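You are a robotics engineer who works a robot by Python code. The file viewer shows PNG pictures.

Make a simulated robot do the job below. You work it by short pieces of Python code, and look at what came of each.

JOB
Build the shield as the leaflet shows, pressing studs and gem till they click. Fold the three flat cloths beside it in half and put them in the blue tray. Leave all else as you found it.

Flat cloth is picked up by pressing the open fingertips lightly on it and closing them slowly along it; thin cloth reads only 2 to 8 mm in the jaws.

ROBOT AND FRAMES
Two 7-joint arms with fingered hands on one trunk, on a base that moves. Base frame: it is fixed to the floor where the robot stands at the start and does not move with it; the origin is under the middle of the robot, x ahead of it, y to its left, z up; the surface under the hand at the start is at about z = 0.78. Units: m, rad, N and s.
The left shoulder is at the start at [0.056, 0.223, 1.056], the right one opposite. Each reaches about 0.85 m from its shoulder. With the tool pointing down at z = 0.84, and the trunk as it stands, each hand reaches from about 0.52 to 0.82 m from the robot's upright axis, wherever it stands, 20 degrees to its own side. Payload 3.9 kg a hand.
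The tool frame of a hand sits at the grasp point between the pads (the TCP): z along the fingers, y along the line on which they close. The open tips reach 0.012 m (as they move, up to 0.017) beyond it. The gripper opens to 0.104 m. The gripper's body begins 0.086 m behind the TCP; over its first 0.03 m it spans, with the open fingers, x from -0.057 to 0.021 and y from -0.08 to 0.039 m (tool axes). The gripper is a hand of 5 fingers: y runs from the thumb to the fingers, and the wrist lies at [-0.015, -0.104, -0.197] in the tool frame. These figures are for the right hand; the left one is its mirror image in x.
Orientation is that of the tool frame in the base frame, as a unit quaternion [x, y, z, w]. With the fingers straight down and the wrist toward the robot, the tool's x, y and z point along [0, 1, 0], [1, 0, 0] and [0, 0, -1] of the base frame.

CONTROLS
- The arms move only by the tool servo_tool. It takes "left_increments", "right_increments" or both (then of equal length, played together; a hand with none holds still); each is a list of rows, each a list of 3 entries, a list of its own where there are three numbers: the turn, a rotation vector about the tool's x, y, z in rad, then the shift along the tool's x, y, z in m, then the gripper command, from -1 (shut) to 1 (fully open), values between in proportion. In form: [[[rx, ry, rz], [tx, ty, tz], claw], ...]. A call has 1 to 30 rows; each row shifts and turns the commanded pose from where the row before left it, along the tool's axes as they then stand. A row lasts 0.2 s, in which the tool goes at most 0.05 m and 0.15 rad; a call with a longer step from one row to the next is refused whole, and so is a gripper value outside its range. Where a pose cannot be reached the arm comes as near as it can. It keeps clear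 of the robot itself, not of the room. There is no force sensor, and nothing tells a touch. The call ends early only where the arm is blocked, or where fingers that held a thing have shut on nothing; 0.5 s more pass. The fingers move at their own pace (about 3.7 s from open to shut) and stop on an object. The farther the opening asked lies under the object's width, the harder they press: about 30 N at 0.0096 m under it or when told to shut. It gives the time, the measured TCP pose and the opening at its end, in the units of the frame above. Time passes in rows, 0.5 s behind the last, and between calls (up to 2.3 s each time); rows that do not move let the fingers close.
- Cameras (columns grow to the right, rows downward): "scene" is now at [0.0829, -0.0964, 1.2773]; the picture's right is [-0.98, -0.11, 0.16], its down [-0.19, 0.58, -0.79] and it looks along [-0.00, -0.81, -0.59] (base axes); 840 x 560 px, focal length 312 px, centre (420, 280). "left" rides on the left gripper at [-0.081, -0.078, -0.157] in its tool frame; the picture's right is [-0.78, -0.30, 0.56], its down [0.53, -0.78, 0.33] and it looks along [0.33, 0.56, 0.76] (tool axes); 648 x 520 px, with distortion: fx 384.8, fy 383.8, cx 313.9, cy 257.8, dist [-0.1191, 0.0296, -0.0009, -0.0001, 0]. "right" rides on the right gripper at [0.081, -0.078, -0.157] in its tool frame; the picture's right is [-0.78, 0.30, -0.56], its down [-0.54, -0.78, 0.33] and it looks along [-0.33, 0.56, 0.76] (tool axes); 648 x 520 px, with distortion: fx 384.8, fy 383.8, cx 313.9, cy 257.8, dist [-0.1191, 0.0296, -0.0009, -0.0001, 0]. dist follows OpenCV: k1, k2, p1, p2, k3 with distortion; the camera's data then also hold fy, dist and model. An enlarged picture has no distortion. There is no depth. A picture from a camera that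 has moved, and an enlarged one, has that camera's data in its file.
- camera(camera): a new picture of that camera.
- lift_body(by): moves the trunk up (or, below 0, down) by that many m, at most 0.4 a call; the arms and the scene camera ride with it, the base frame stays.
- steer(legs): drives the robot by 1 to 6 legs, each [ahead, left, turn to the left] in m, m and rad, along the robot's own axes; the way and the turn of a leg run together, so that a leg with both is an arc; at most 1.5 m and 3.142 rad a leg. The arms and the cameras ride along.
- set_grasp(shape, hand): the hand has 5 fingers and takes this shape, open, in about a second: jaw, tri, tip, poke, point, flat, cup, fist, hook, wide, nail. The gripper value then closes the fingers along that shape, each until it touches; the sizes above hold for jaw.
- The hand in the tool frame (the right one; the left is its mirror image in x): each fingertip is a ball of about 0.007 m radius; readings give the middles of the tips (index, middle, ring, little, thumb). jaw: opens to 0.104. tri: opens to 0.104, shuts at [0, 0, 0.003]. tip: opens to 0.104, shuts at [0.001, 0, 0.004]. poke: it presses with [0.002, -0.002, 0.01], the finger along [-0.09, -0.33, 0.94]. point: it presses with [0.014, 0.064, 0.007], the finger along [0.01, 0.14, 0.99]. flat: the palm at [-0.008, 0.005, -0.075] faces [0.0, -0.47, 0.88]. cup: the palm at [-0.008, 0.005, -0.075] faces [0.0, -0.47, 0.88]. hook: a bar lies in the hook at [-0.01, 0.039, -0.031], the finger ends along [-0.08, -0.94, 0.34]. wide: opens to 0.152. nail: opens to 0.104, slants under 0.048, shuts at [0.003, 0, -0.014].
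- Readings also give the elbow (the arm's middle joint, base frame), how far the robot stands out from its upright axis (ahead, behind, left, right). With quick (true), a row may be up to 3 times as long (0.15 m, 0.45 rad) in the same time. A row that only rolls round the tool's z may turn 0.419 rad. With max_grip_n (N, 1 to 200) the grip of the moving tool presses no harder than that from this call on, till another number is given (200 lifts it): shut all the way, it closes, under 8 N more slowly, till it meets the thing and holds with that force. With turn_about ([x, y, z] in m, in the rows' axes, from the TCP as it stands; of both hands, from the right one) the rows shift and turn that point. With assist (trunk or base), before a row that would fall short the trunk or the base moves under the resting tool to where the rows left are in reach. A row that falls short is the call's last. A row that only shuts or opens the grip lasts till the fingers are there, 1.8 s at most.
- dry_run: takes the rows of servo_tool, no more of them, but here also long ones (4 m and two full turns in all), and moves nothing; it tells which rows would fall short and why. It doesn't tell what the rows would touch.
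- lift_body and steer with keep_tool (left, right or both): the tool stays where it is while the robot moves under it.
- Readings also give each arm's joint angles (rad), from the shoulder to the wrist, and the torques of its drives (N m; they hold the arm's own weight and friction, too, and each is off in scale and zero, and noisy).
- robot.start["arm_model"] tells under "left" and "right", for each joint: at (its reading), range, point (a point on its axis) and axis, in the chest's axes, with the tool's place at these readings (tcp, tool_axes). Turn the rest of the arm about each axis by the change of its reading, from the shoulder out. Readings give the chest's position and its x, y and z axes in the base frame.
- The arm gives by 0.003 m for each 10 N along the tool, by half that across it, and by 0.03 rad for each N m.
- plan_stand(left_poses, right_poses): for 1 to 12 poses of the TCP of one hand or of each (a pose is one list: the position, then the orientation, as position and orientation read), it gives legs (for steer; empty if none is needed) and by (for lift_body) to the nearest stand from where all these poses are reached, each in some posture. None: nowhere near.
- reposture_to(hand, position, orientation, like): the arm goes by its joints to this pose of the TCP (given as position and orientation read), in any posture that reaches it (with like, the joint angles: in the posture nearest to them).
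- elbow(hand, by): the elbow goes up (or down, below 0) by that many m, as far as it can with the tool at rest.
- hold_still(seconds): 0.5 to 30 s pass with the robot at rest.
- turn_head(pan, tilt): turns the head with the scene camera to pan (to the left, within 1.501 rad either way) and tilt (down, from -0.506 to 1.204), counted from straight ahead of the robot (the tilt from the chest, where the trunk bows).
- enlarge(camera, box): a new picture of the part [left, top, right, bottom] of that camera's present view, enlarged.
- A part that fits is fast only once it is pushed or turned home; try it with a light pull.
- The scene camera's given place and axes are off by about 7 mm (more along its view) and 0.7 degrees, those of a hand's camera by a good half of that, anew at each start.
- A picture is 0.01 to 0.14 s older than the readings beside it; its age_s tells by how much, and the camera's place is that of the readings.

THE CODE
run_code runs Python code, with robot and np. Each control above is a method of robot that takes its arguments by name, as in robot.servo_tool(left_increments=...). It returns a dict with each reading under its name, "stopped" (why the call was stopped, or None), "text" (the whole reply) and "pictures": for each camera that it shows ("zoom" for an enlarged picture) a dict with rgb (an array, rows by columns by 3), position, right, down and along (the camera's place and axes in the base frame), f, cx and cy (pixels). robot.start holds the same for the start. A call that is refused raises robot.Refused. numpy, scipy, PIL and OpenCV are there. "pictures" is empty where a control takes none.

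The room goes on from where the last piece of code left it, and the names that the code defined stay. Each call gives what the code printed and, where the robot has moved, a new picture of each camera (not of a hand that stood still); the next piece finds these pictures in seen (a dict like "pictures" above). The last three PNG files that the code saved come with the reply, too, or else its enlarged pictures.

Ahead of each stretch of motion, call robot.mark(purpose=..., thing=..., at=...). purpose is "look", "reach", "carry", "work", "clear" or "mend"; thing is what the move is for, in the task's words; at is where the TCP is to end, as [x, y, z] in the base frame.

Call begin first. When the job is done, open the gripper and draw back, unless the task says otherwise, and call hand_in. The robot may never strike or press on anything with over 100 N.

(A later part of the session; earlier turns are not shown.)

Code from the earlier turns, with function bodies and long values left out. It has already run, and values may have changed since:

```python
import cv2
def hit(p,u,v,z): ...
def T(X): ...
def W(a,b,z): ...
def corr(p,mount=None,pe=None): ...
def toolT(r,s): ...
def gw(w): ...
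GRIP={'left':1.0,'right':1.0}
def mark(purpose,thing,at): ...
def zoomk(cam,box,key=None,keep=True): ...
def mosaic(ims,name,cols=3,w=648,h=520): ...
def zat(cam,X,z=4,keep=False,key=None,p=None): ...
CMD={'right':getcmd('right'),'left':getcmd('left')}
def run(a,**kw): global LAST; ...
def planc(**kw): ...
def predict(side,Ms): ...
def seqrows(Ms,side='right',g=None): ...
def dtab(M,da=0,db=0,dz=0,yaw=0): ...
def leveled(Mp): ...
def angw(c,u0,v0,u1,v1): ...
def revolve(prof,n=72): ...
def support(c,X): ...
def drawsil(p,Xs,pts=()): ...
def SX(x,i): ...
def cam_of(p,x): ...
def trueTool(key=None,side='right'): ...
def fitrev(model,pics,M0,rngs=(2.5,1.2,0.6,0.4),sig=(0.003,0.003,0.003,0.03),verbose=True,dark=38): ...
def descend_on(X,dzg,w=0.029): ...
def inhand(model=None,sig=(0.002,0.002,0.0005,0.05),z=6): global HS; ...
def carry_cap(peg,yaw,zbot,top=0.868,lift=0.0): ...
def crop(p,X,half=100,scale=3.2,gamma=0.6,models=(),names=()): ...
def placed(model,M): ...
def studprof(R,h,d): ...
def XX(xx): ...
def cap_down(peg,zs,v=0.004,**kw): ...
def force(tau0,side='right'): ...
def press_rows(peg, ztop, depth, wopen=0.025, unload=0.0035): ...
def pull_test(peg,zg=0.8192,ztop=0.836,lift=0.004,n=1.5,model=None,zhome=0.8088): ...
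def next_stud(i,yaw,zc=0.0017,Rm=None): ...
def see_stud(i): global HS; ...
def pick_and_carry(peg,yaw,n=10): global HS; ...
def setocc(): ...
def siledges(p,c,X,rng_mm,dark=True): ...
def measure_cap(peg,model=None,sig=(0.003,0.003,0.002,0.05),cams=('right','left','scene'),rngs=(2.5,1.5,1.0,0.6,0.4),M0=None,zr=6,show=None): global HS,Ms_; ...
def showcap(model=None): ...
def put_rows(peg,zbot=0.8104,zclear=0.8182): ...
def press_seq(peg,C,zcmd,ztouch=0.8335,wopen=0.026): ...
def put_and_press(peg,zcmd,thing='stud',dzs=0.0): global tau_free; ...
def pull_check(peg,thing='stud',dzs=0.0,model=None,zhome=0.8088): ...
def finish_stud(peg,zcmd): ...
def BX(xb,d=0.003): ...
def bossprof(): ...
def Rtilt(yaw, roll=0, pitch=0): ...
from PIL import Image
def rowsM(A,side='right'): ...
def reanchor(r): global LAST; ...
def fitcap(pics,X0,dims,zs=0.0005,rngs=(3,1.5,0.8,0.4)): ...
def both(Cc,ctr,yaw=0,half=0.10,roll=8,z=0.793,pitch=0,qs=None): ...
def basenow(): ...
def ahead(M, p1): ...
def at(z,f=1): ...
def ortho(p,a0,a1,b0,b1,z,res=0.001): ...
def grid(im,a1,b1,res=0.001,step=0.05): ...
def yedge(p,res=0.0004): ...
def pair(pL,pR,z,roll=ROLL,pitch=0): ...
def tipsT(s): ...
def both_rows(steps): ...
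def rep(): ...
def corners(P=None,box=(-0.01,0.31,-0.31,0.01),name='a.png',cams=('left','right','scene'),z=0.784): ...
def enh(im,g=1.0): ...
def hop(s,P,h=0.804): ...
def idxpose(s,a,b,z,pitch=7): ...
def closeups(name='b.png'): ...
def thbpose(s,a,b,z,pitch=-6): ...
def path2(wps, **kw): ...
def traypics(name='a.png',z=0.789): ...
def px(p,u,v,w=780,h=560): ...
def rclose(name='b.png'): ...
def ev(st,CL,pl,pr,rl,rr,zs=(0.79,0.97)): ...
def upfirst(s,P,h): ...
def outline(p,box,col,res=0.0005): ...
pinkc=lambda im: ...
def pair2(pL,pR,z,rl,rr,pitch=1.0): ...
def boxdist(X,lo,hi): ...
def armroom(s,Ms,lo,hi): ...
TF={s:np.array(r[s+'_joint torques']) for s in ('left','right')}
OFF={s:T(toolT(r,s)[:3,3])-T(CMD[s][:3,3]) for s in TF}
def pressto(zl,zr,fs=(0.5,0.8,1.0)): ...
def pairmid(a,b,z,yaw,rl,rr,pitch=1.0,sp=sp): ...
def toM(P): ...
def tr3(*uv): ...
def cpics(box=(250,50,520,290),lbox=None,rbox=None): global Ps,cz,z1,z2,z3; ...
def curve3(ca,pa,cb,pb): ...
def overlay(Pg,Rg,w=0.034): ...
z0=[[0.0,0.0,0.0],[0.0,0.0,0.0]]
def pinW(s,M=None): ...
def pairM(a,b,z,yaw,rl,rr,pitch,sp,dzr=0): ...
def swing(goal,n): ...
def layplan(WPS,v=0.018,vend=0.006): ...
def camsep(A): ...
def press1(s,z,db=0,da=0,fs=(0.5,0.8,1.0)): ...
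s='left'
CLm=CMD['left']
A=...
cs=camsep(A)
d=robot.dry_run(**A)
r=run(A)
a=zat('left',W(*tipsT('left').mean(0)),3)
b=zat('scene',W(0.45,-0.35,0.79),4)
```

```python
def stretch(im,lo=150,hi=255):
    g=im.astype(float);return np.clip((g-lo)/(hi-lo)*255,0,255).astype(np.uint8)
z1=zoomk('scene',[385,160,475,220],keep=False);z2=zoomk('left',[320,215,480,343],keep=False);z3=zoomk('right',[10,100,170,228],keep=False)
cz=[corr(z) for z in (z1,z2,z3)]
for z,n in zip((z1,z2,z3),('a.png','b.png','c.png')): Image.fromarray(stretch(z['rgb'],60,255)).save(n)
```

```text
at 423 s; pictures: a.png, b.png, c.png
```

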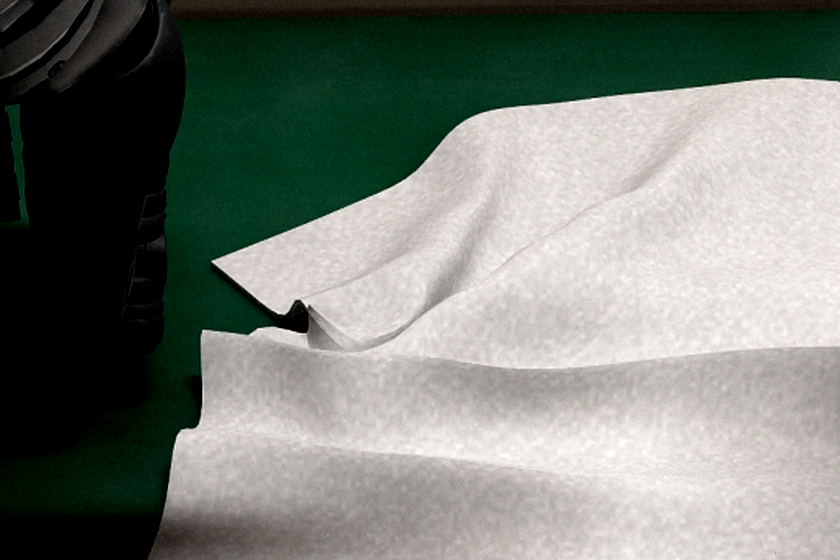

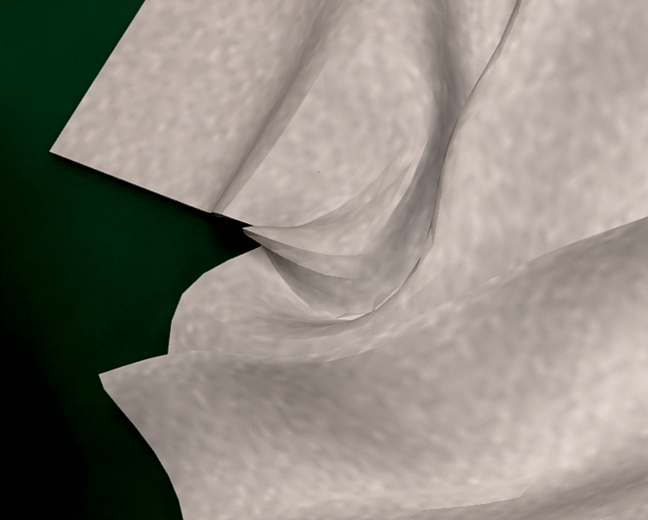

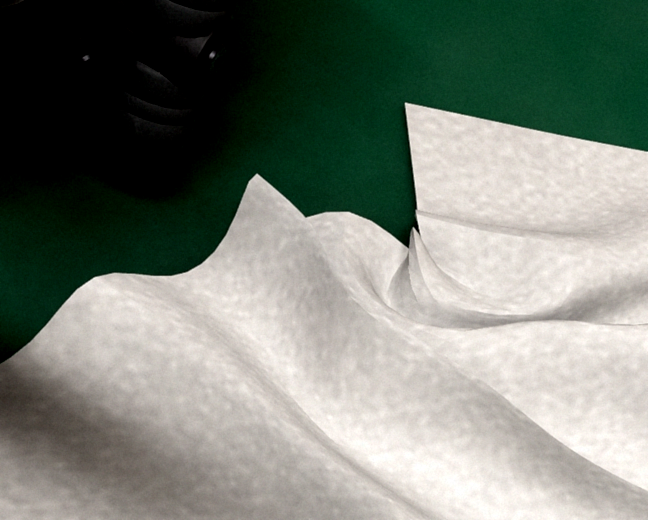

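```python
for n,uv in dict(crest=((203,331),(100,374),(257,175)),c2=((307,307),(244,229),(413,229)),c3=((298,301),(216,212),(417,211)),FL=((212,262),(50,152),(405,103)),wave=((182,431),None,(100,276)),bump=((262,328),(182,293),(345,212))).items():
    print(n,*tr3(*uv))
z1=zoomk('scene',[455,160,545,245],keep=False);z3=zoomk('right',[210,230,390,374],keep=False);z2=zoomk('left',[470,60,648,260],keep=False)
cz=[corr(z) for z in (z1,z2,z3)]
for z,n in zip((z1,z2,z3),('a.png','b.png','c.png')): Image.fromarray(stretch(z['rgb'],60,255)).save(n)
```

```text
crest [ 0.455  -0.3074  0.7999] [[-2.9, -2.7], [3.4, -1.7], [-0.4, 3.3]]
c2 [ 0.4621 -0.332   0.8002] [[-2.5, -1.8], [2.8, -3.0], [-1.0, 2.7]]
c3 [ 0.4673 -0.3296  0.7981] [[-3.8, -2.9], [4.4, -3.5], [-1.0, 3.8]]
FL [ 0.4966 -0.3093  0.7866] [[-2.8, -2.8], [3.0, -2.7], [-1.4, 3.4]]
wave [ 0.4235 -0.3026  0.7976] [[-2.4, -2.6], [2.0, 4.8]]
bump [ 0.4602 -0.3208  0.7965] [[-4.8, -3.7], [6.0, 0.3], [1.8, 3.6]]
at 423 s; pictures: a.png, b.png, c.png
```

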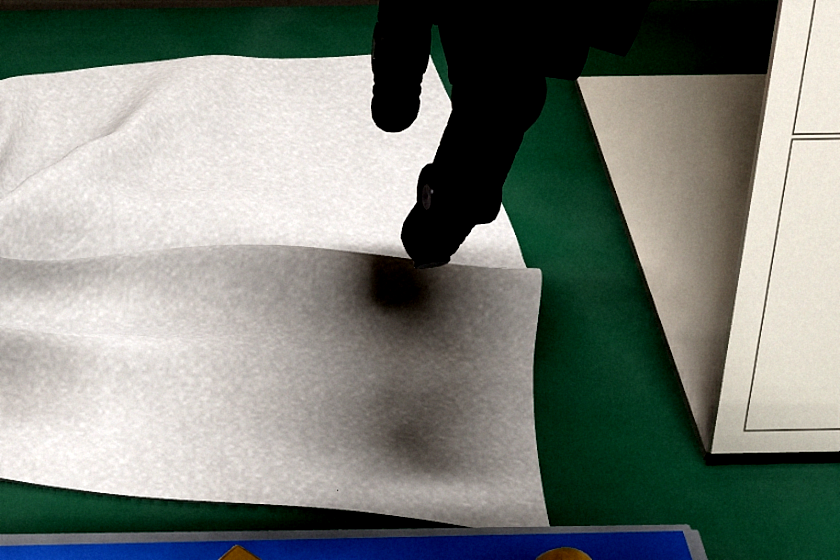

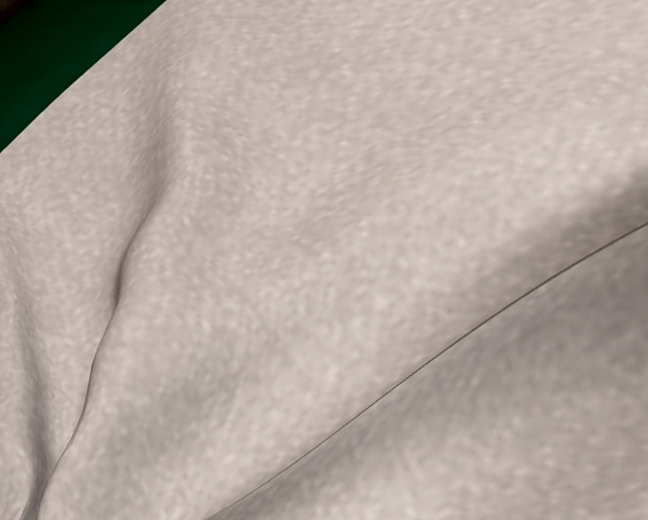

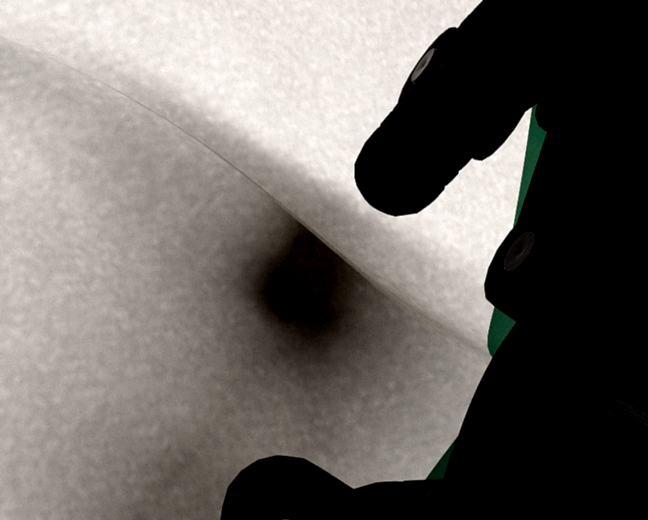

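```python
print('right crest',tr3((541,269),None,(497,360)))
print('far right',T(hit(cz[0],429,55,0.785)))
Rs_=Rtilt(-18,-5,12);tipI=np.array([0.0,0.040,0.004])
Hs=(W(0.496,-0.324,0.806)-Rs_@tipI,Rs_)
up=W(0.452,-0.290,0.828)
A=planc(left=[(up,Rtilt(-5,1,4)),Hs],gl=gw(0.066),v=0.02,blend=0.012,vend=0.005,gfrac=(0.0,0.05))
n=len(A['left_increments']);print(n,camsep(A),T(Hs[0]))
Ms=rowsM(A,'left');predict('left',Ms[-1:])
for M in Ms: print(T(M[:3,3]+M[:3,:3]@tipI).round(3),T(M[:3,3]+M[:3,:3]@[0,-0.041,0.002]).round(3))
```

```text
right crest (array([ 0.4408, -0.5512,  0.7897]), [[-3.0, 1.3], [4.4, 1.1]])
far right [ 0.5649 -0.5378  0.785 ]
8 [0.057 0.053 0.051 0.051 0.051 0.05  0.046 0.045] [ 0.4594 -0.3128  0.8182]
pred [ 1.6  -0.07 -1.21  0.53  0.98 -1.24  0.27] err 0.0000 margin 0.33 elbow [ 0.138 -0.146  1.02 ] wrist [ 0.4   -0.297  1.033]
[ 0.491 -0.291  0.809] [ 0.41  -0.288  0.813]
[ 0.491 -0.293  0.818] [ 0.411 -0.287  0.825]
[ 0.492 -0.298  0.819] [ 0.412 -0.289  0.828]
[ 0.493 -0.305  0.816] [ 0.414 -0.291  0.827]
[ 0.494 -0.311  0.813] [ 0.416 -0.294  0.826]
[ 0.495 -0.317  0.81 ] [ 0.418 -0.297  0.826]
[ 0.496 -0.322  0.807] [ 0.42  -0.3    0.825]
[ 0.496 -0.324  0.806] [ 0.421 -0.301  0.825]
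at 423 s; pictures: none, as the robot has not moved
```

```python
tipI=np.array([-0.001,0.057,0.003]);thI=np.array([0,-0.058,0.002])
for yaw,ro,pi in ((-20,0,3),(-20,5,3),(-12,0,3),(-25,0,2.5)):
    Rs_=Rtilt(yaw,ro,pi);Ms=[toM((W(a,b,0.789)-Rs_@tipI,Rs_)) for a,b in ((0.496,-0.324),(0.552,-0.310))]
    print(yaw,ro,pi,[T(M[:3,3]+Rs_@thI).round(3).tolist() for M in Ms]);predict('left',Ms)
```

```text
-20 0 3 [[0.388, -0.284, 0.796], [0.444, -0.27, 0.796]]
pred [ 1.45  0.19 -1.19  1.01  0.91 -1.14  0.46] err 0.0000 margin 0.59 elbow [ 0.131 -0.061  0.971] wrist [ 0.36  -0.257  0.998]
pred [ 1.54 -0.   -1.16  0.49  1.03 -1.    0.14] err 0.0000 margin 0.40 elbow [ 0.138 -0.123  1.001] wrist [ 0.416 -0.243  0.998]
-20 5 3 [[0.389, -0.283, 0.796], [0.445, -0.269, 0.796]]
pred [ 1.43  0.21 -1.15  1.    0.97 -1.12  0.43] err 0.0000 margin 0.61 elbow [ 0.128 -0.055  0.966] wrist [ 0.366 -0.241  0.995]
pred [ 1.54  0.   -1.11  0.45  1.11 -0.99  0.08] err 0.0000 margin 0.40 elbow [ 0.138 -0.121  1.   ] wrist [ 0.422 -0.227  0.995]
-12 0 3 [[0.384, -0.299, 0.796], [0.44, -0.285, 0.796]]
pred [ 1.45  0.16 -1.21  1.02  0.82 -1.2   0.65] err 0.0000 margin 0.56 elbow [ 0.132 -0.071  0.971] wrist [ 0.352 -0.277  0.998]
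pred [ 1.54 -0.01 -1.18  0.53  0.93 -1.03  0.37] err 0.0000 margin 0.39 elbow [ 0.137 -0.127  0.999] wrist [ 0.408 -0.263  0.998]
-25 0 2.5 [[0.392, -0.275, 0.795], [0.448, -0.261, 0.795]]
pred [ 1.45  0.2  -1.18  1.    0.96 -1.11  0.34] err 0.0000 margin 0.61 elbow [ 0.13  -0.055  0.97 ] wrist [ 0.365 -0.245  0.996]
pred [ 1.54  0.   -1.14  0.46  1.1  -0.98 -0.01] err 0.0000 margin 0.40 elbow [ 0.138 -0.121  1.001] wrist [ 0.421 -0.231  0.996]
at 423 s; pictures: none, as the robot has not moved
```

```python
Rs_=Rtilt(-22,-3,3.5)
Hs=(W(0.496,-0.324,0.808)-Rs_@tipI,Rs_)
A=planc(left=[(W(0.449,-0.291,0.822),Rtilt(-7,1,1)),Hs],v=0.014,blend=0.01,vend=0.004)
for row in A['left_increments']: row[2]=gw(0.100)
A['left_increments'].append(z0+[gw(0.100)])
print(len(A['left_increments']),camsep(A))
mark('mend','white cloth: stroke its pleated far corner flat',Hs[0])
r=run(A)
TF['left']=np.array(r['left_joint torques']);OFF['left']=toolT(r,'left')[:3,3]-CMD['left'][:3,3]
print(tipsT('left'),r['left_fingertips'])
P=corners(box=(0.30,0.62,-0.58,-0.20),cams=('left','right'))
```

```text
12 [0.058 0.054 0.05  0.048 0.047 0.047 0.046 0.046 0.046 0.046 0.046 0.046]
t 425.2 stopped None
left T [ 0.4443 -0.3014  0.8143] yaw -21.95 z [-0.0394  0.0701] w 0.096 q [1.471, 0.175, -1.157, 1.012, 0.887, -1.206, 0.4] tau [14.61, -1.15, 3.53, 2.1, -0.23, 0.6, -0.15] elb [ 0.1293 -0.0656  0.98  ]
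  meas-cmd mm [ 0.59  0.68 -0.22] [-0.02  0.16 -0.03]
[[ 0.4954 -0.3219  0.808 ]
 [ 0.3909 -0.2794  0.816 ]] [[-0.0001, 0.0554, 0.0028], [0.0088, -0.0031, -0.0468], [0.0252, -0.0068, -0.0554], [0.0354, -0.0074, -0.0615], [0.0003, -0.0577, 0.0019]]
at 425 s; pictures: scene, left, a.png
```

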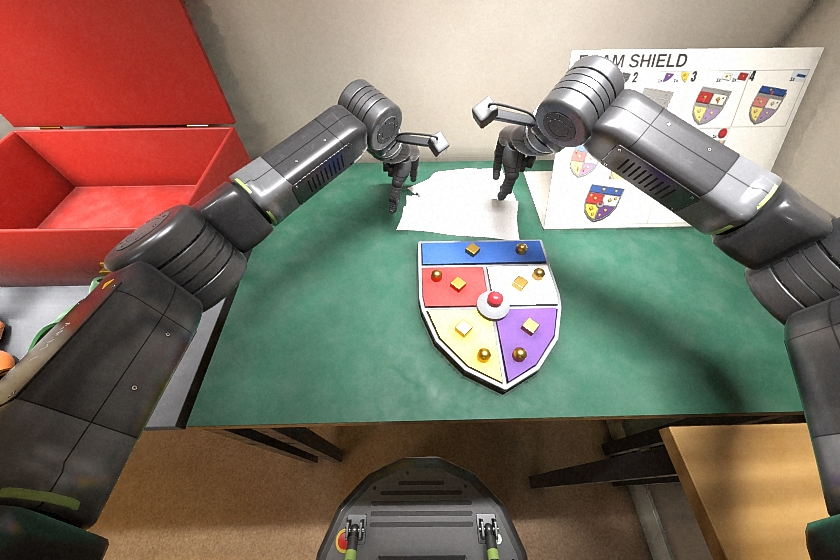

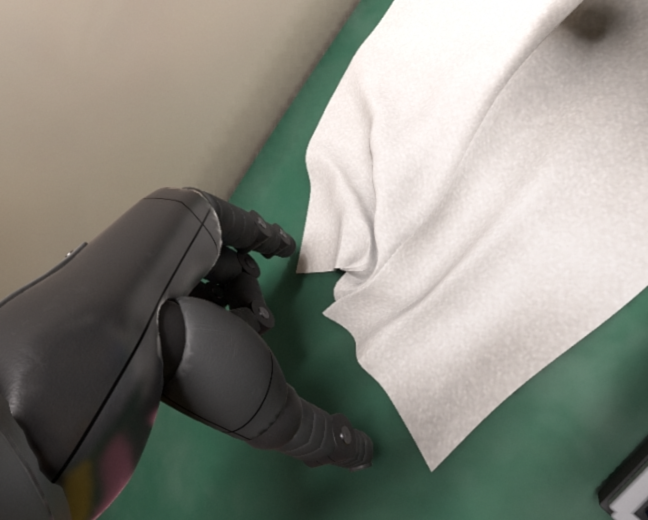

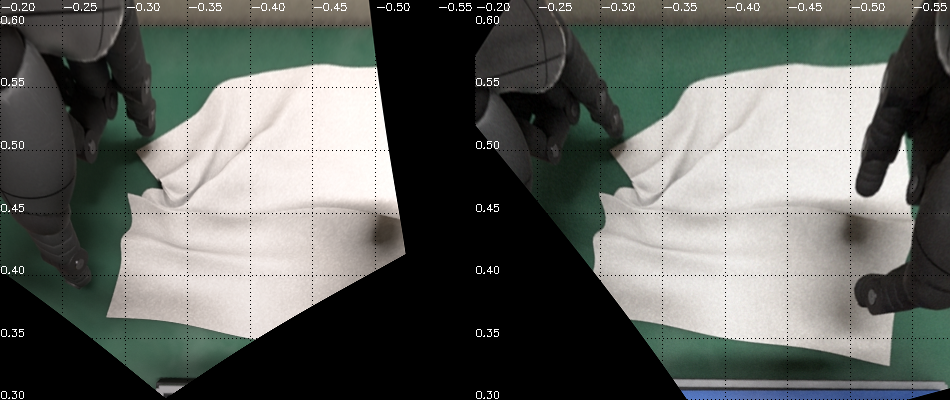

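```python
dz=0.7865-tipsT('left')[0][2]
st=[(0,-0.002,dz*0.45),(0,-0.002,dz*0.85),(0,-0.002,dz),(0.002,-0.002,dz)]+[(0.056*f,-0.002+0.013*f,dz) for f in (0.12,0.26,0.41,0.56,0.71,0.85,0.95,1.0)]
A=seqrows([dtab(CMD['left'],*x) for x in st],'left')
r=run(A)
print(force(TF['left'],'left').round(1),tipsT('left'),r['left_fingertips'][0])
P=corners(box=(0.30,0.62,-0.58,-0.20),cams=('left','right'))
```

```text
t 428.8 stopped None
left T [ 0.5004 -0.2908  0.793 ] yaw -21.84 z [-0.0395  0.0701] w 0.0915 q [1.538, -0.035, -1.096, 0.45, 0.958, -1.014, 0.08] tau [15.01, -1.07, 1.36, 2.9, -0.11, 0.64, -0.13] elb [ 0.1334 -0.1342  1.002 ]
  meas-cmd mm [ 0.69  0.21 -0.  ] [-0.02  0.15  0.07]
[-0.3  0.3  0.4] [[ 0.5531 -0.3127  0.7866]
 [ 0.4481 -0.2699  0.7944]] [-0.0008, 0.0573, 0.0028]
at 430 s; pictures: scene, left, a.png
```

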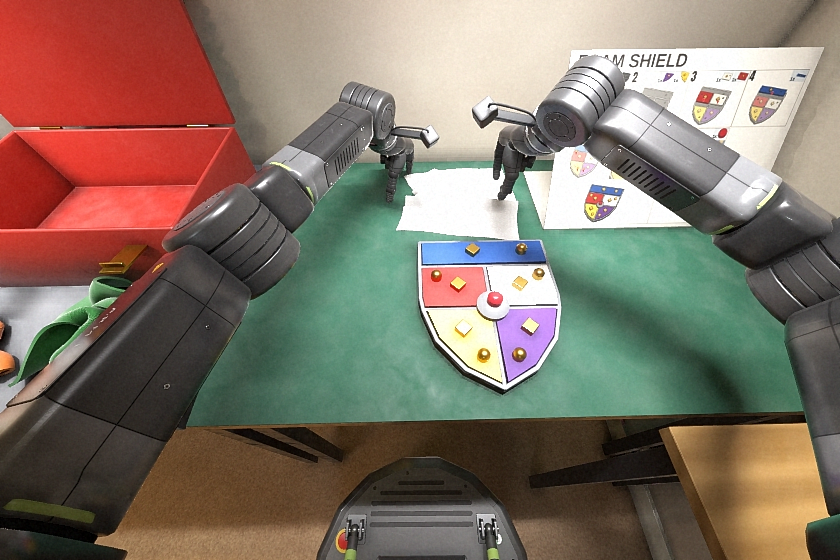

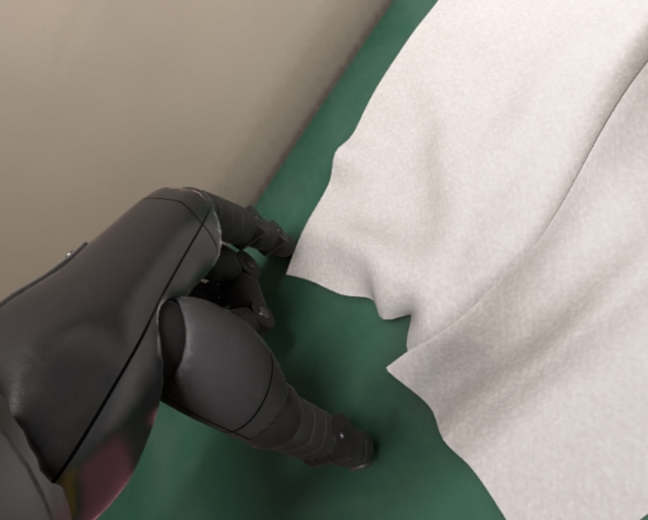

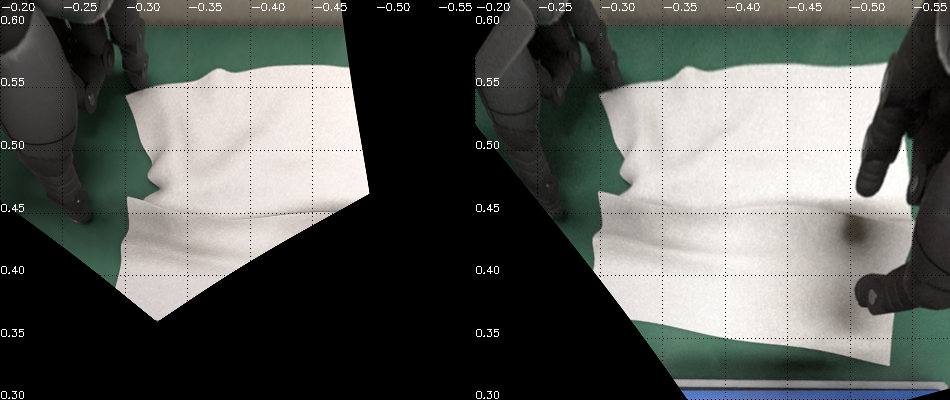

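```python
z1=zoomk('scene',[385,160,475,220],keep=False);z2=zoomk('left',[350,230,530,410],keep=False);z3=zoomk('right',[20,100,180,228],keep=False)
cz=[corr(z) for z in (z1,z2,z3)]
for z,n in zip((z1,z2,z3),('a.png','b.png','c.png')): Image.fromarray(stretch(cv2.GaussianBlur(z['rgb'],(0,0),1.5),110,245)).save(n)
```

```text
at 432 s; pictures: a.png, b.png, c.png
```

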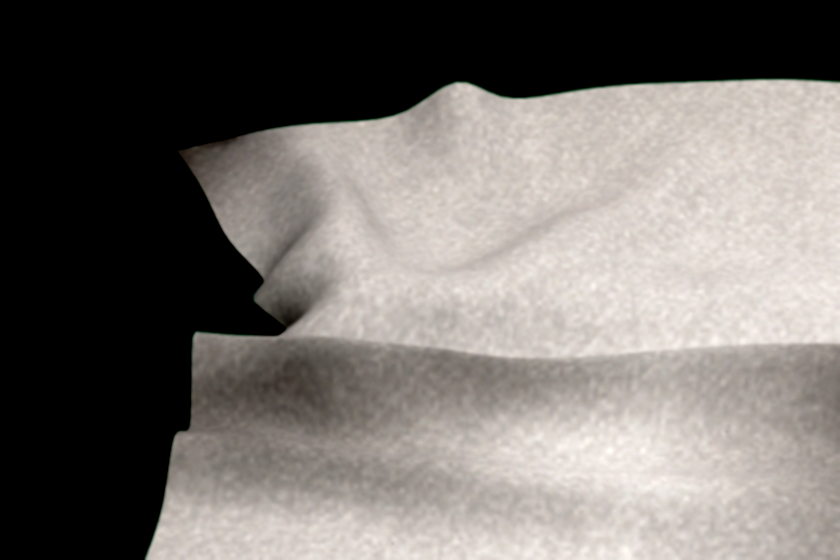

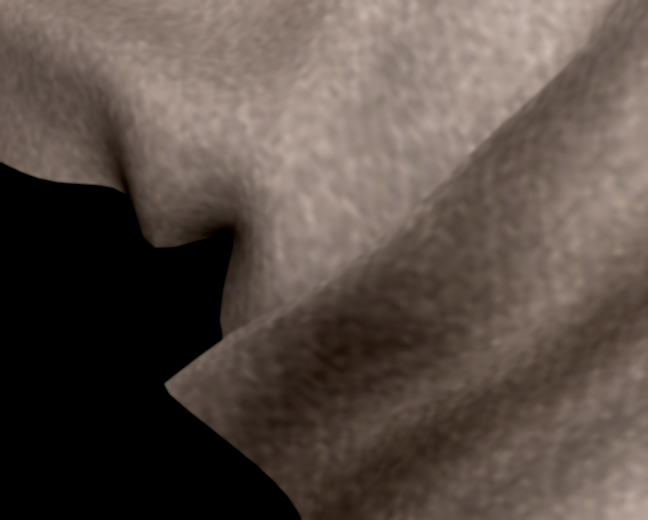

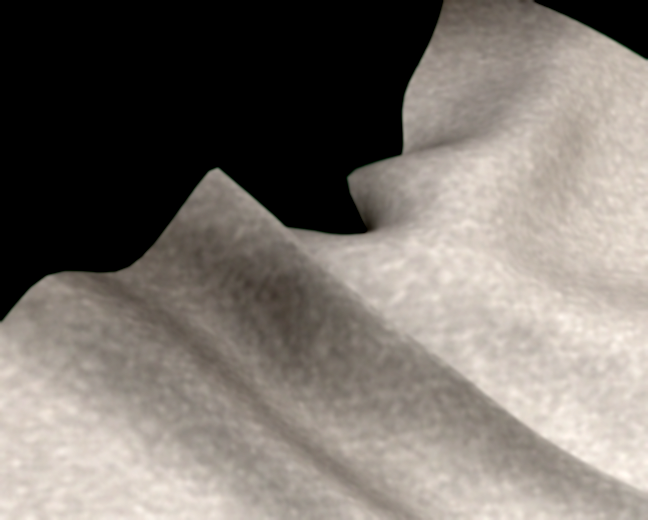

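```python
print('crest',*tr3((195,332),(165,384),(217,168)))
print('wave far',*tr3((254,298),(153,246),(348,177)))
print('valley far',*tr3((287,326),(234,228),(369,231)))
ca=[(195,332),(280,336),(350,340),(420,348),(480,355),(550,358),(640,352),(740,346),(839,344)]
for o in curve3(cz[1],[(165,384),(222,340),(260,318),(300,297),(380,243),(440,185),(500,128),(560,72)],cz[0],ca): print(o)
print('near valley',T(hit(cz[2],125,268,0.788)),T(hit(cz[0],190,430,0.788)))
print('near wave',*tr3((177,433),None,(52,274)))
```

```text
crest [ 0.4578 -0.306   0.7973] [[-2.7, -2.7], [1.3, -1.2], [0.8, 3.8]]
wave far [ 0.4745 -0.32    0.793 ] [[-2.6, -1.6], [2.4, -1.6], [0.4, 1.4]]
valley far [ 0.4672 -0.3289  0.7904] [[2.2, -1.6], [-5.9, 3.1], [0.1, 4.7]]
(array([ 0.4578, -0.3062,  0.7968]), np.float64(0.0011))
(array([ 0.4549, -0.317 ,  0.7981]), np.float64(0.0002))
(array([ 0.4519, -0.3234,  0.8   ]), np.float64(0.0))
(array([ 0.4487, -0.3298,  0.8021]), np.float64(0.0001))
(array([ 0.4441, -0.3424,  0.8047]), np.float64(0.0001))
(array([ 0.4429, -0.353 ,  0.8039]), np.float64(0.0001))
(array([ 0.4417, -0.3634,  0.8032]), np.float64(0.0001))
(array([ 0.4404, -0.3732,  0.8027]), np.float64(0.0))
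near valley [ 0.4364 -0.3036  0.788 ] [ 0.4337 -0.3051  0.788 ]
near wave [ 0.4233 -0.302   0.7972] [[-2.5, -2.7], [2.1, 4.9]]
at 432 s; pictures: none, as the robot has not moved
```

```python
HL=(W(0.449,-0.332,0.802),Rtilt(-8,2,0.3))
C=CMD['left'];u=C[:3,3].copy();u[2]=0.828
A=planc(left=[(u,C[:3,:3]),(W(0.449,-0.332,0.830),HL[1])],v=0.014,blend=0.012,vend=0.005)
n=len(A['left_increments'])
for i,row in enumerate(A['left_increments']): row[2]=gw(0.100) if i<2 else gw(0.016)
A['left_increments']+=[z0+[gw(0.016)]]
Mh=rowsM(A,'left')[-1];keep=CMD['left'].copy();CMD['left']=Mh
B=seqrows([dtab(Mh,0,0,d) for d in (-0.004,-0.012,-0.020,-0.026,-0.028)],'left',g=gw(0.024));CMD['left']=keep
A['left_increments']+=B['left_increments']
A['right_increments']=[z0+[gw(0.016)] for i in range(n+1)]+[z0+[gw(0.026)] for i in range(5)]
print(len(A['left_increments']),camsep(A))
mark('reach','white cloth: left end of its middle ridge',HL[0])
r=run(A)
TF['left']=np.array(r['left_joint torques']);OFF['left']=toolT(r,'left')[:3,3]-CMD['left'][:3,3]
print(tipsT('left'),r['left_fingertips'])
P=corners(box=(0.30,0.62,-0.58,-0.20),cams=('left','right'))
a=zat('left',W(*tipsT('left').mean(0)),3);b=zat('right',W(*tipsT('left').mean(0)),4);mosaic([a['rgb'],b['rgb']],'b.png',2)
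```

```text
16 [0.089 0.083 0.076 0.068 0.059 0.051 0.043 0.036 0.029 0.026 0.026 0.029 0.031 0.031 0.032 0.032]
t 436.6 stopped None
left T [ 0.4497 -0.3317  0.8022] yaw -8.09 z [-0.0122 -0.0339] w 0.0243 q [1.487, 0.127, -1.274, 0.993, 0.815, -1.147, 0.78] tau [13.22, -0.73, 3.19, 2.11, -0.4, 0.4, -0.14] elb [ 0.1312 -0.083   0.984 ]
right T [ 0.3855 -0.4816  0.8757] yaw -0.00 z [0.0118 0.0894] w 0.0258 q [1.51, 0.621, -1.196, 1.569, 0.932, -1.318, 0.902] tau [18.23, 1.46, 6.37, 1.06, -0.57, 0.53, 0.01] elb [ 0.0704 -0.7261  1.003 ]
  meas-cmd mm [0.72 0.29 0.2 ] [ 0.04  0.12 -0.08]
  meas-cmd mm [-0.37  0.25  0.09] [ 0.06 -0.06  0.02]
[[ 0.4685 -0.3348  0.7987]
 [ 0.4299 -0.329   0.7995]] [[-0.0003, 0.0191, 0.0034], [0.0093, -0.0042, -0.0475], [0.0252, -0.0068, -0.0554], [0.0354, -0.0074, -0.0615], [0.0, -0.02, 0.0028]]
at 437 s; pictures: scene, right, left, a.png, b.png
```

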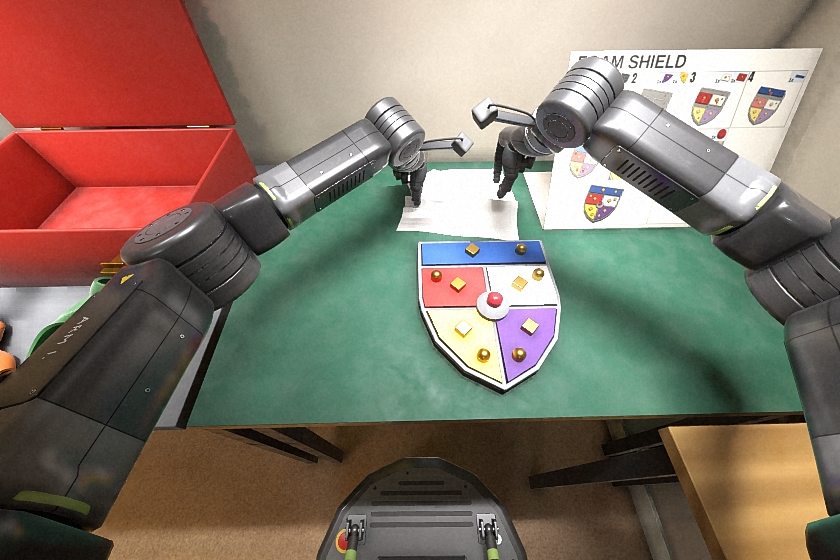

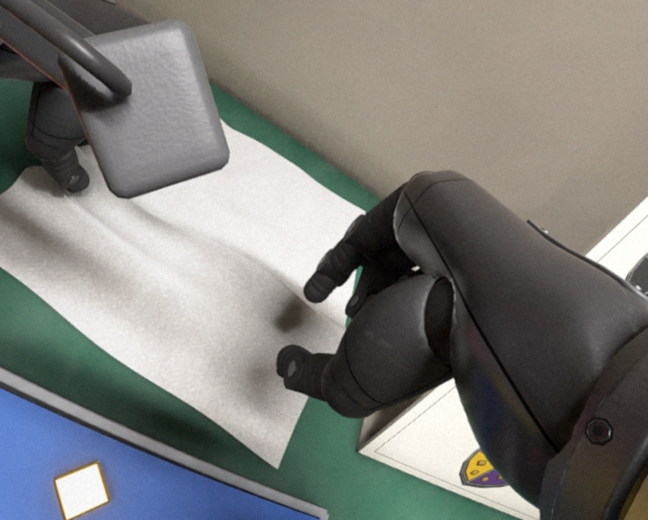

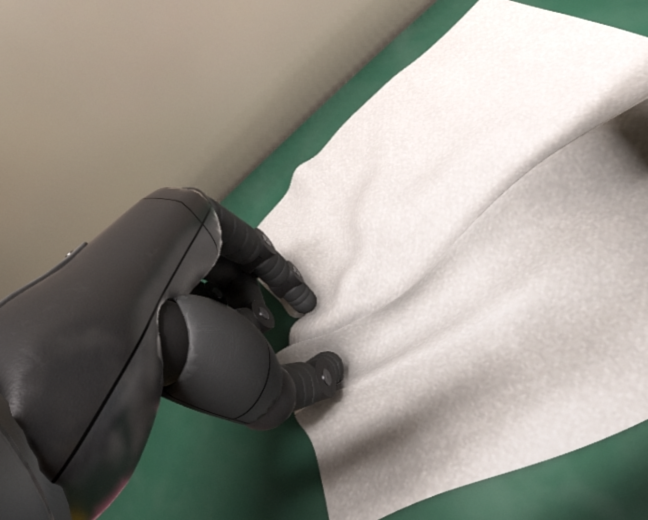

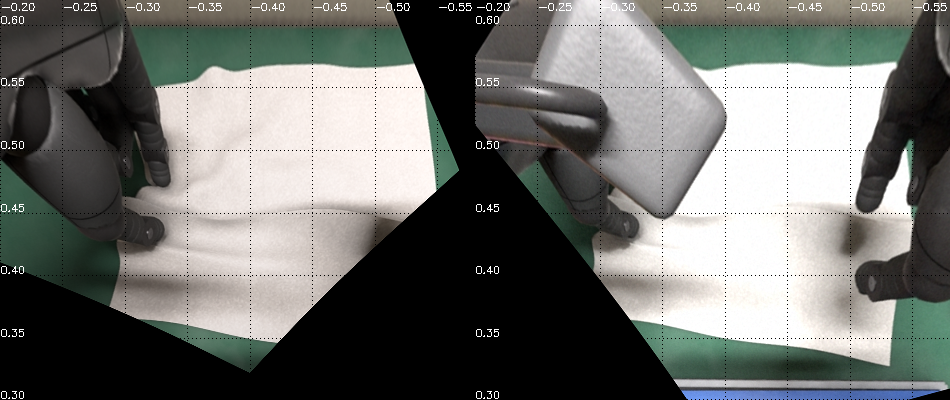

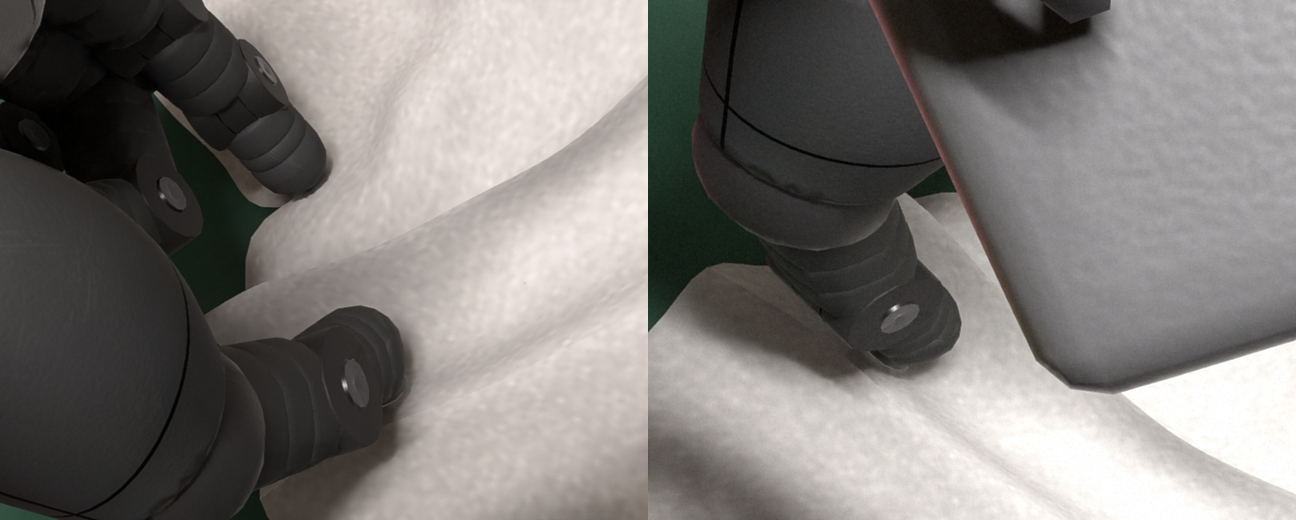

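```python
press1('left',0.7888,db=-0.003,da=-0.001,fs=(0.45,0.8,1.0))
a=zat('left',W(*tipsT('left').mean(0)),3)
F=force(TF['left'],'left')
if -7.5<F[2]<-2.5:
    r=run({'left_increments':[z0+[-1.0]]},max_grip_n=7.5)
    s='left';print('F',force(TF[s],s).round(1),r[s+'_fingertips'][0],r[s+'_fingertips'][4],np.linalg.norm(np.diff(tipsT(s),axis=0)),tipsT(s))
b=zat('left',W(*tipsT('left').mean(0)),3);c=zat('scene',W(*tipsT('left').mean(0)),6);mosaic([a['rgb'],b['rgb'],enh(c['rgb'],1.5)],'a.png',3)
```

```text
t 437.7 stopped None
left T [ 0.4493 -0.3345  0.7923] yaw -7.98 z [-0.0066 -0.0333] w 0.0258 q [1.47, 0.115, -1.279, 0.979, 0.798, -1.129, 0.787] tau [11.14, -1.9, 1.81, 1.45, 0.2, 0.32, -0.26] elb [ 0.1303 -0.0865  0.978 ]
  meas-cmd mm [1.33 0.5  3.5 ] [-0.04 -0.2   0.02]
left F [ 0.6 -2.5 -4.4] deflection 3.3 dtau [-2.08 -1.17 -1.38 -0.66  0.6  -0.08 -0.12] [-0.0003, 0.0191, 0.0034] [0.0, -0.02, 0.0028] [[0.4682, -0.3376, 0.7889], [0.4295, -0.3318, 0.7895]]
t 439.2 stopped None
left T [ 0.4494 -0.3348  0.7911] yaw -8.08 z [-0.0063 -0.0362] w 0.0141 q [1.47, 0.119, -1.279, 0.984, 0.796, -1.127, 0.791] tau [11.66, -1.66, 2.31, 1.75, 0.16, -0.01, -0.25] elb [ 0.13   -0.0855  0.978 ]
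  meas-cmd mm [1.43 0.22 2.3 ] [-0.2  -0.16 -0.08]
F [-1.1 -0.6 -2.4] [-0.0006, 0.0089, 0.0021] [-0.001, -0.0079, 0.0014] 0.016819334112859508 [[ 0.4581 -0.3367  0.789 ]
 [ 0.4415 -0.3347  0.7897]]
at 439 s; pictures: scene, left, a.png
```

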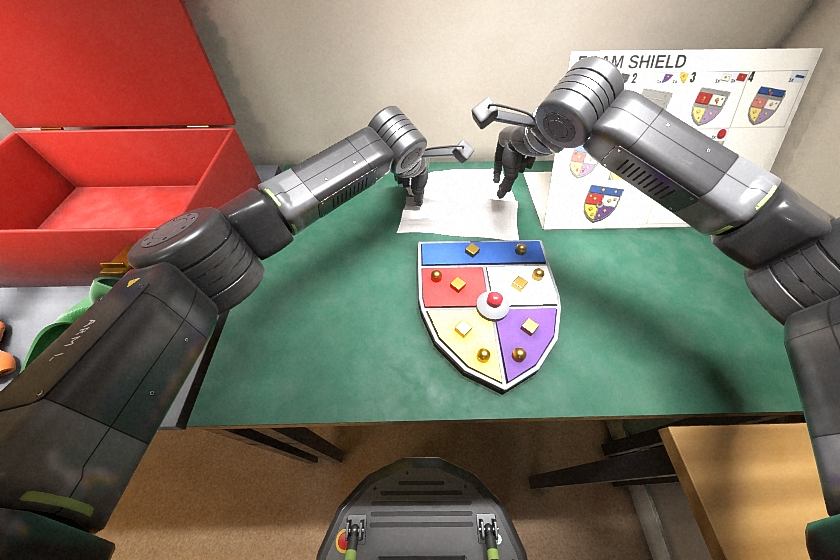

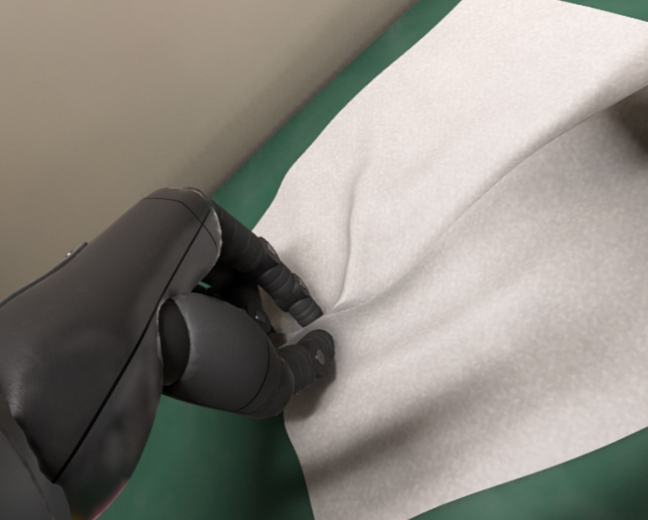

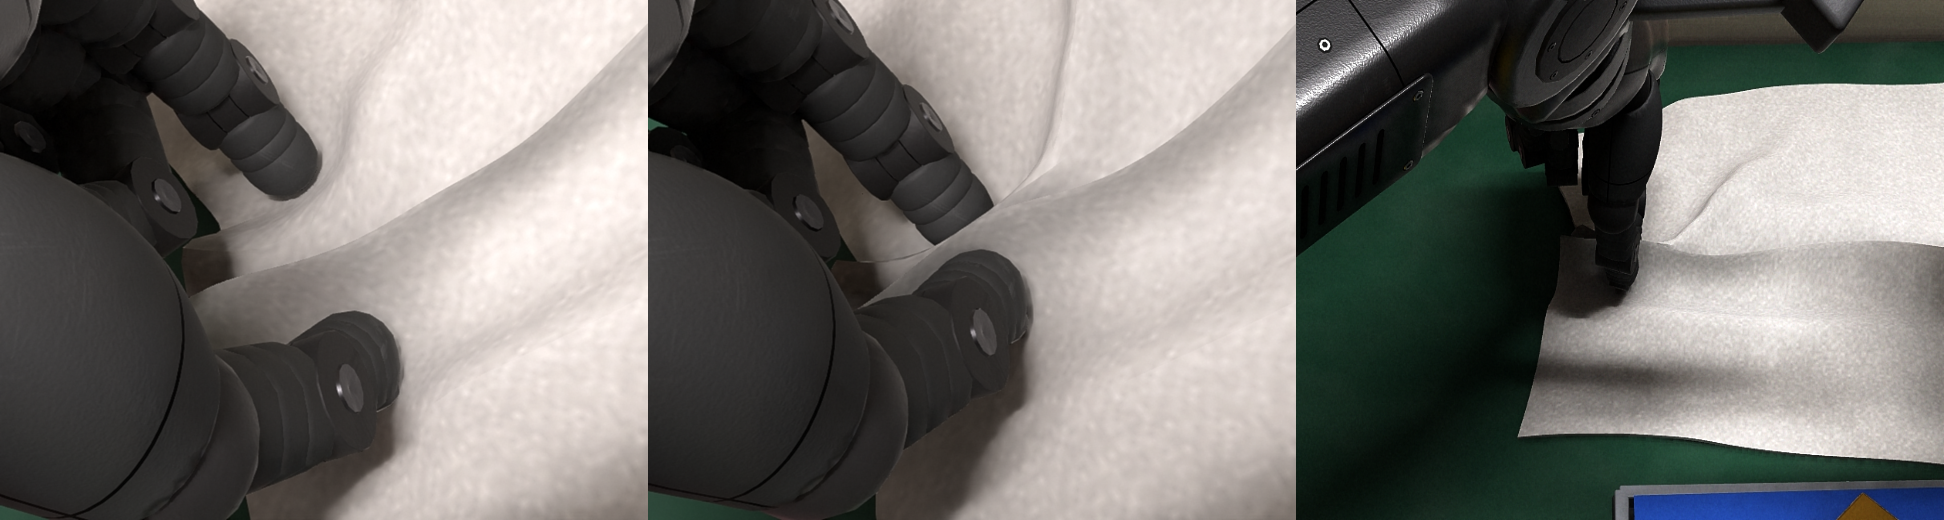

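```python
CLm=CMD['left']
A=planc(left=[(W(0.448,-0.333,0.802),CLm[:3,:3]),(W(0.447,-0.283,0.807),Rtilt(-3,11,0.3))],right=[(W(0.405,-0.490,0.868),Rtilt(-1,-6,0)),(W(0.440,-0.492,0.835),Rtilt(-2,-6,0.3))],v=0.016,blend=0.008,vend=0.005)
for s in ('left','right'): A[s+'_increments']=[z0+[GRIP[s]]]*2+A[s+'_increments']
cs=camsep(A);print(len(cs),cs)
if cs.min()>0.02:
    mark('work','white cloth: draw it clear of the leaflet so that both hands can take it',W(0.447,-0.283,0.807))
    r=run(A,max_grip_n=15)
    print(np.linalg.norm(np.diff(tipsT('left'),axis=0)))
    z1=zoomk('scene',[385,160,535,260],keep=False);z2=zat('left',W(*tipsT('left').mean(0)),3);z3=zoomk('right',[190,230,390,390],keep=False)
    cz=[corr(z) for z in (z1,z2,z3)]
    Image.fromarray(stretch(z1['rgb'],60,255)).save('a.png');mosaic([z2['rgb'],stretch(z3['rgb'],40,255)],'b.png',2)
```

```text
8 [0.032 0.032 0.036 0.033 0.032 0.036 0.046 0.05 ]
t 441.4 stopped None
left T [ 0.4476 -0.2825  0.8064] yaw -2.99 z [-0.0147 -0.1928] w 0.0078 q [1.433, 0.311, -1.203, 1.161, 0.867, -1.114, 0.866] tau [14.44, -0.74, 3.72, 1.93, -0.36, 0.61, -0.17] elb [ 0.1193 -0.0225  0.969 ]
right T [ 0.4399 -0.4917  0.8348] yaw -2.01 z [-0.0047  0.105 ] w 0.0258 q [1.478, 0.511, -1.197, 1.272, 0.927, -1.192, 0.784] tau [20.05, 0.88, 6.05, 1.42, -0.51, 0.53, 0.02] elb [ 0.0869 -0.6948  0.989 ]
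  meas-cmd mm [ 0.57  0.5  -0.6 ] [-0.15  0.03  0.04]
  meas-cmd mm [-0.15  0.32 -0.2 ] [ 0.08  0.17 -0.03]
0.014460290453514331
at 441 s; pictures: scene, right, left, a.png, b.png
```

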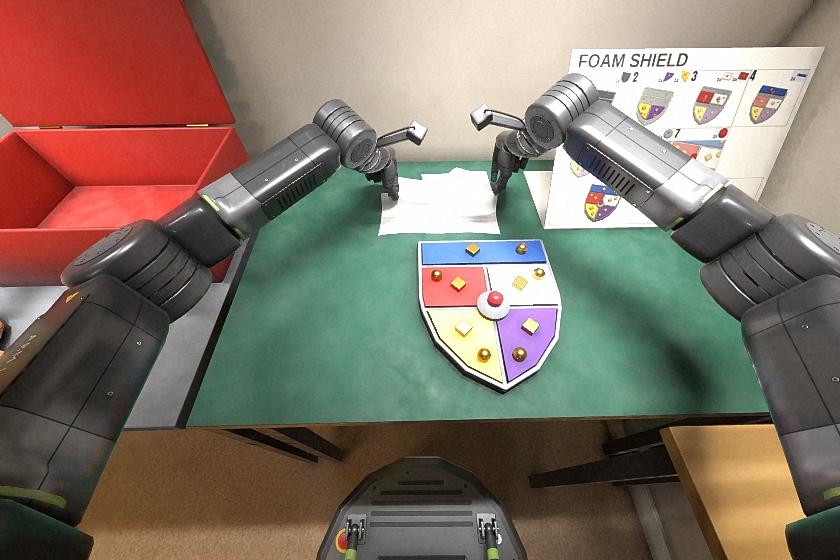

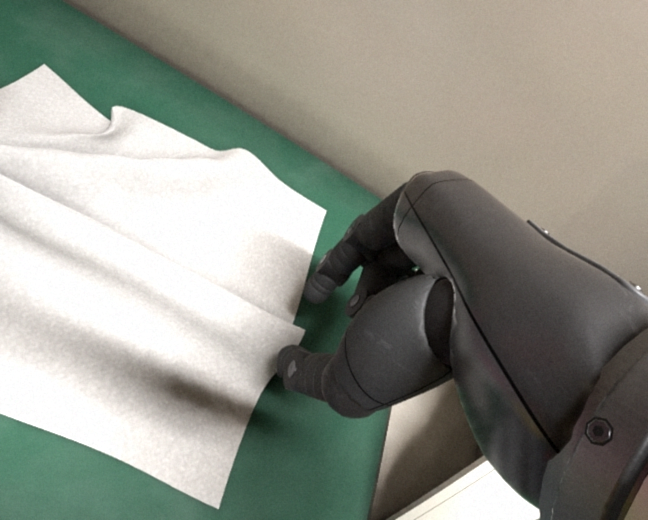

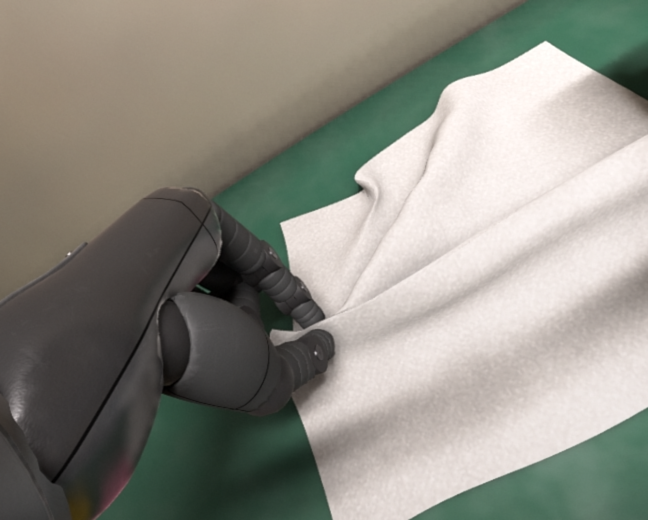

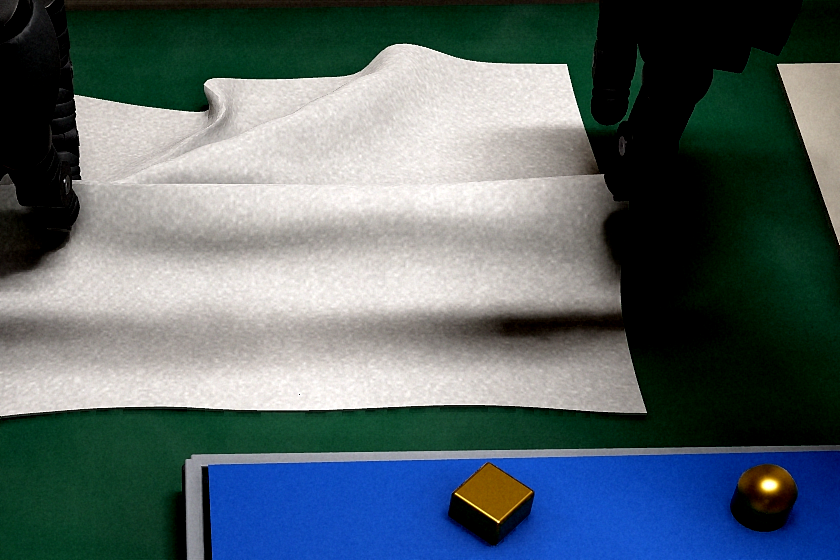

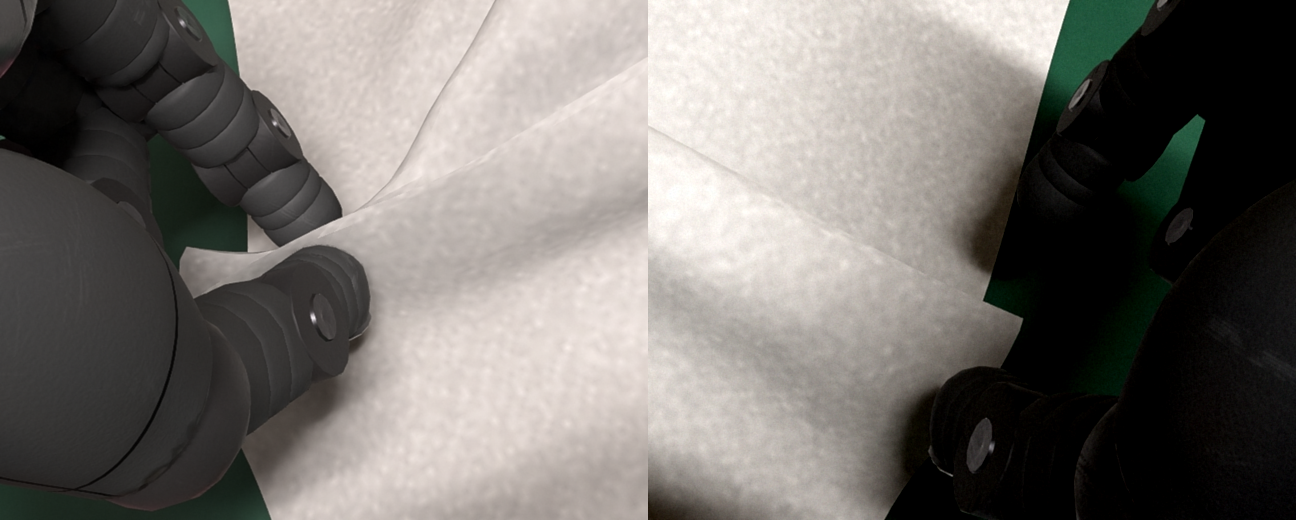

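```python
sl=seen['left'];sl['cam']='left';sl['key']='x';cl_=corr(sl)
for o in curve3(cz[2],[(374,318),(335,301),(275,272),(150,205),(0,127)],cz[0],[(660,174),(605,175),(500,179),(400,183),(300,184),(200,184)]): print(o)
for o in curve3(cz[2],[(275,272),(150,205),(0,127)],cl_,[(700,108),(648,135),(600,160),(520,206),(440,255),(380,291)]): print('L',o)
print('far right',T(hit(cz[0],568,65,0.785)),'near right',T(hit(cz[0],647,413,0.785)))
print('far edge foot',T(hit(cz[2],345,270,0.785)),T(hit(cz[2],336,301,0.785)))
sr=seen['right'];sr['cam']='right';sr['key']='x';cr_=corr(sr)
print([T(hit(cr_,u,v,0.785)).round(3).tolist() for u,v in ((326,210),(218,508),(247,425),(262,393),(273,374))])
print(tipsT('right'),tipsT('left'))
```

```text
(array([ 0.4459, -0.5   ,  0.8128]), np.float64(0.0))
(array([ 0.4453, -0.4921,  0.8133]), np.float64(0.0001))
(array([ 0.4453, -0.4802,  0.813 ]), np.float64(0.0001))
(array([ 0.447 , -0.4565,  0.8111]), np.float64(0.0001))
(array([ 0.4483, -0.4293,  0.8093]), np.float64(0.0001))
L (array([ 0.4607, -0.4901,  0.7774]), np.float64(0.0))
L (array([ 0.4552, -0.4592,  0.7923]), np.float64(0.0))
L (array([ 0.4512, -0.4293,  0.8028]), np.float64(0.0))
far right [ 0.5521 -0.4996  0.785 ] near right [ 0.3484 -0.4977  0.785 ]
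far edge foot [ 0.4645 -0.5016  0.785 ] [ 0.4577 -0.5019  0.785 ]
[[0.554, -0.497, 0.785], [0.349, -0.496, 0.785], [0.392, -0.496, 0.785], [0.411, -0.498, 0.785], [0.424, -0.5, 0.785]]
[[ 0.4586 -0.492   0.8307]
 [ 0.4189 -0.4909  0.8322]] [[ 0.4538 -0.2854  0.8035]
 [ 0.4396 -0.2833  0.8053]]
at 441 s; pictures: none, as the robot has not moved
```

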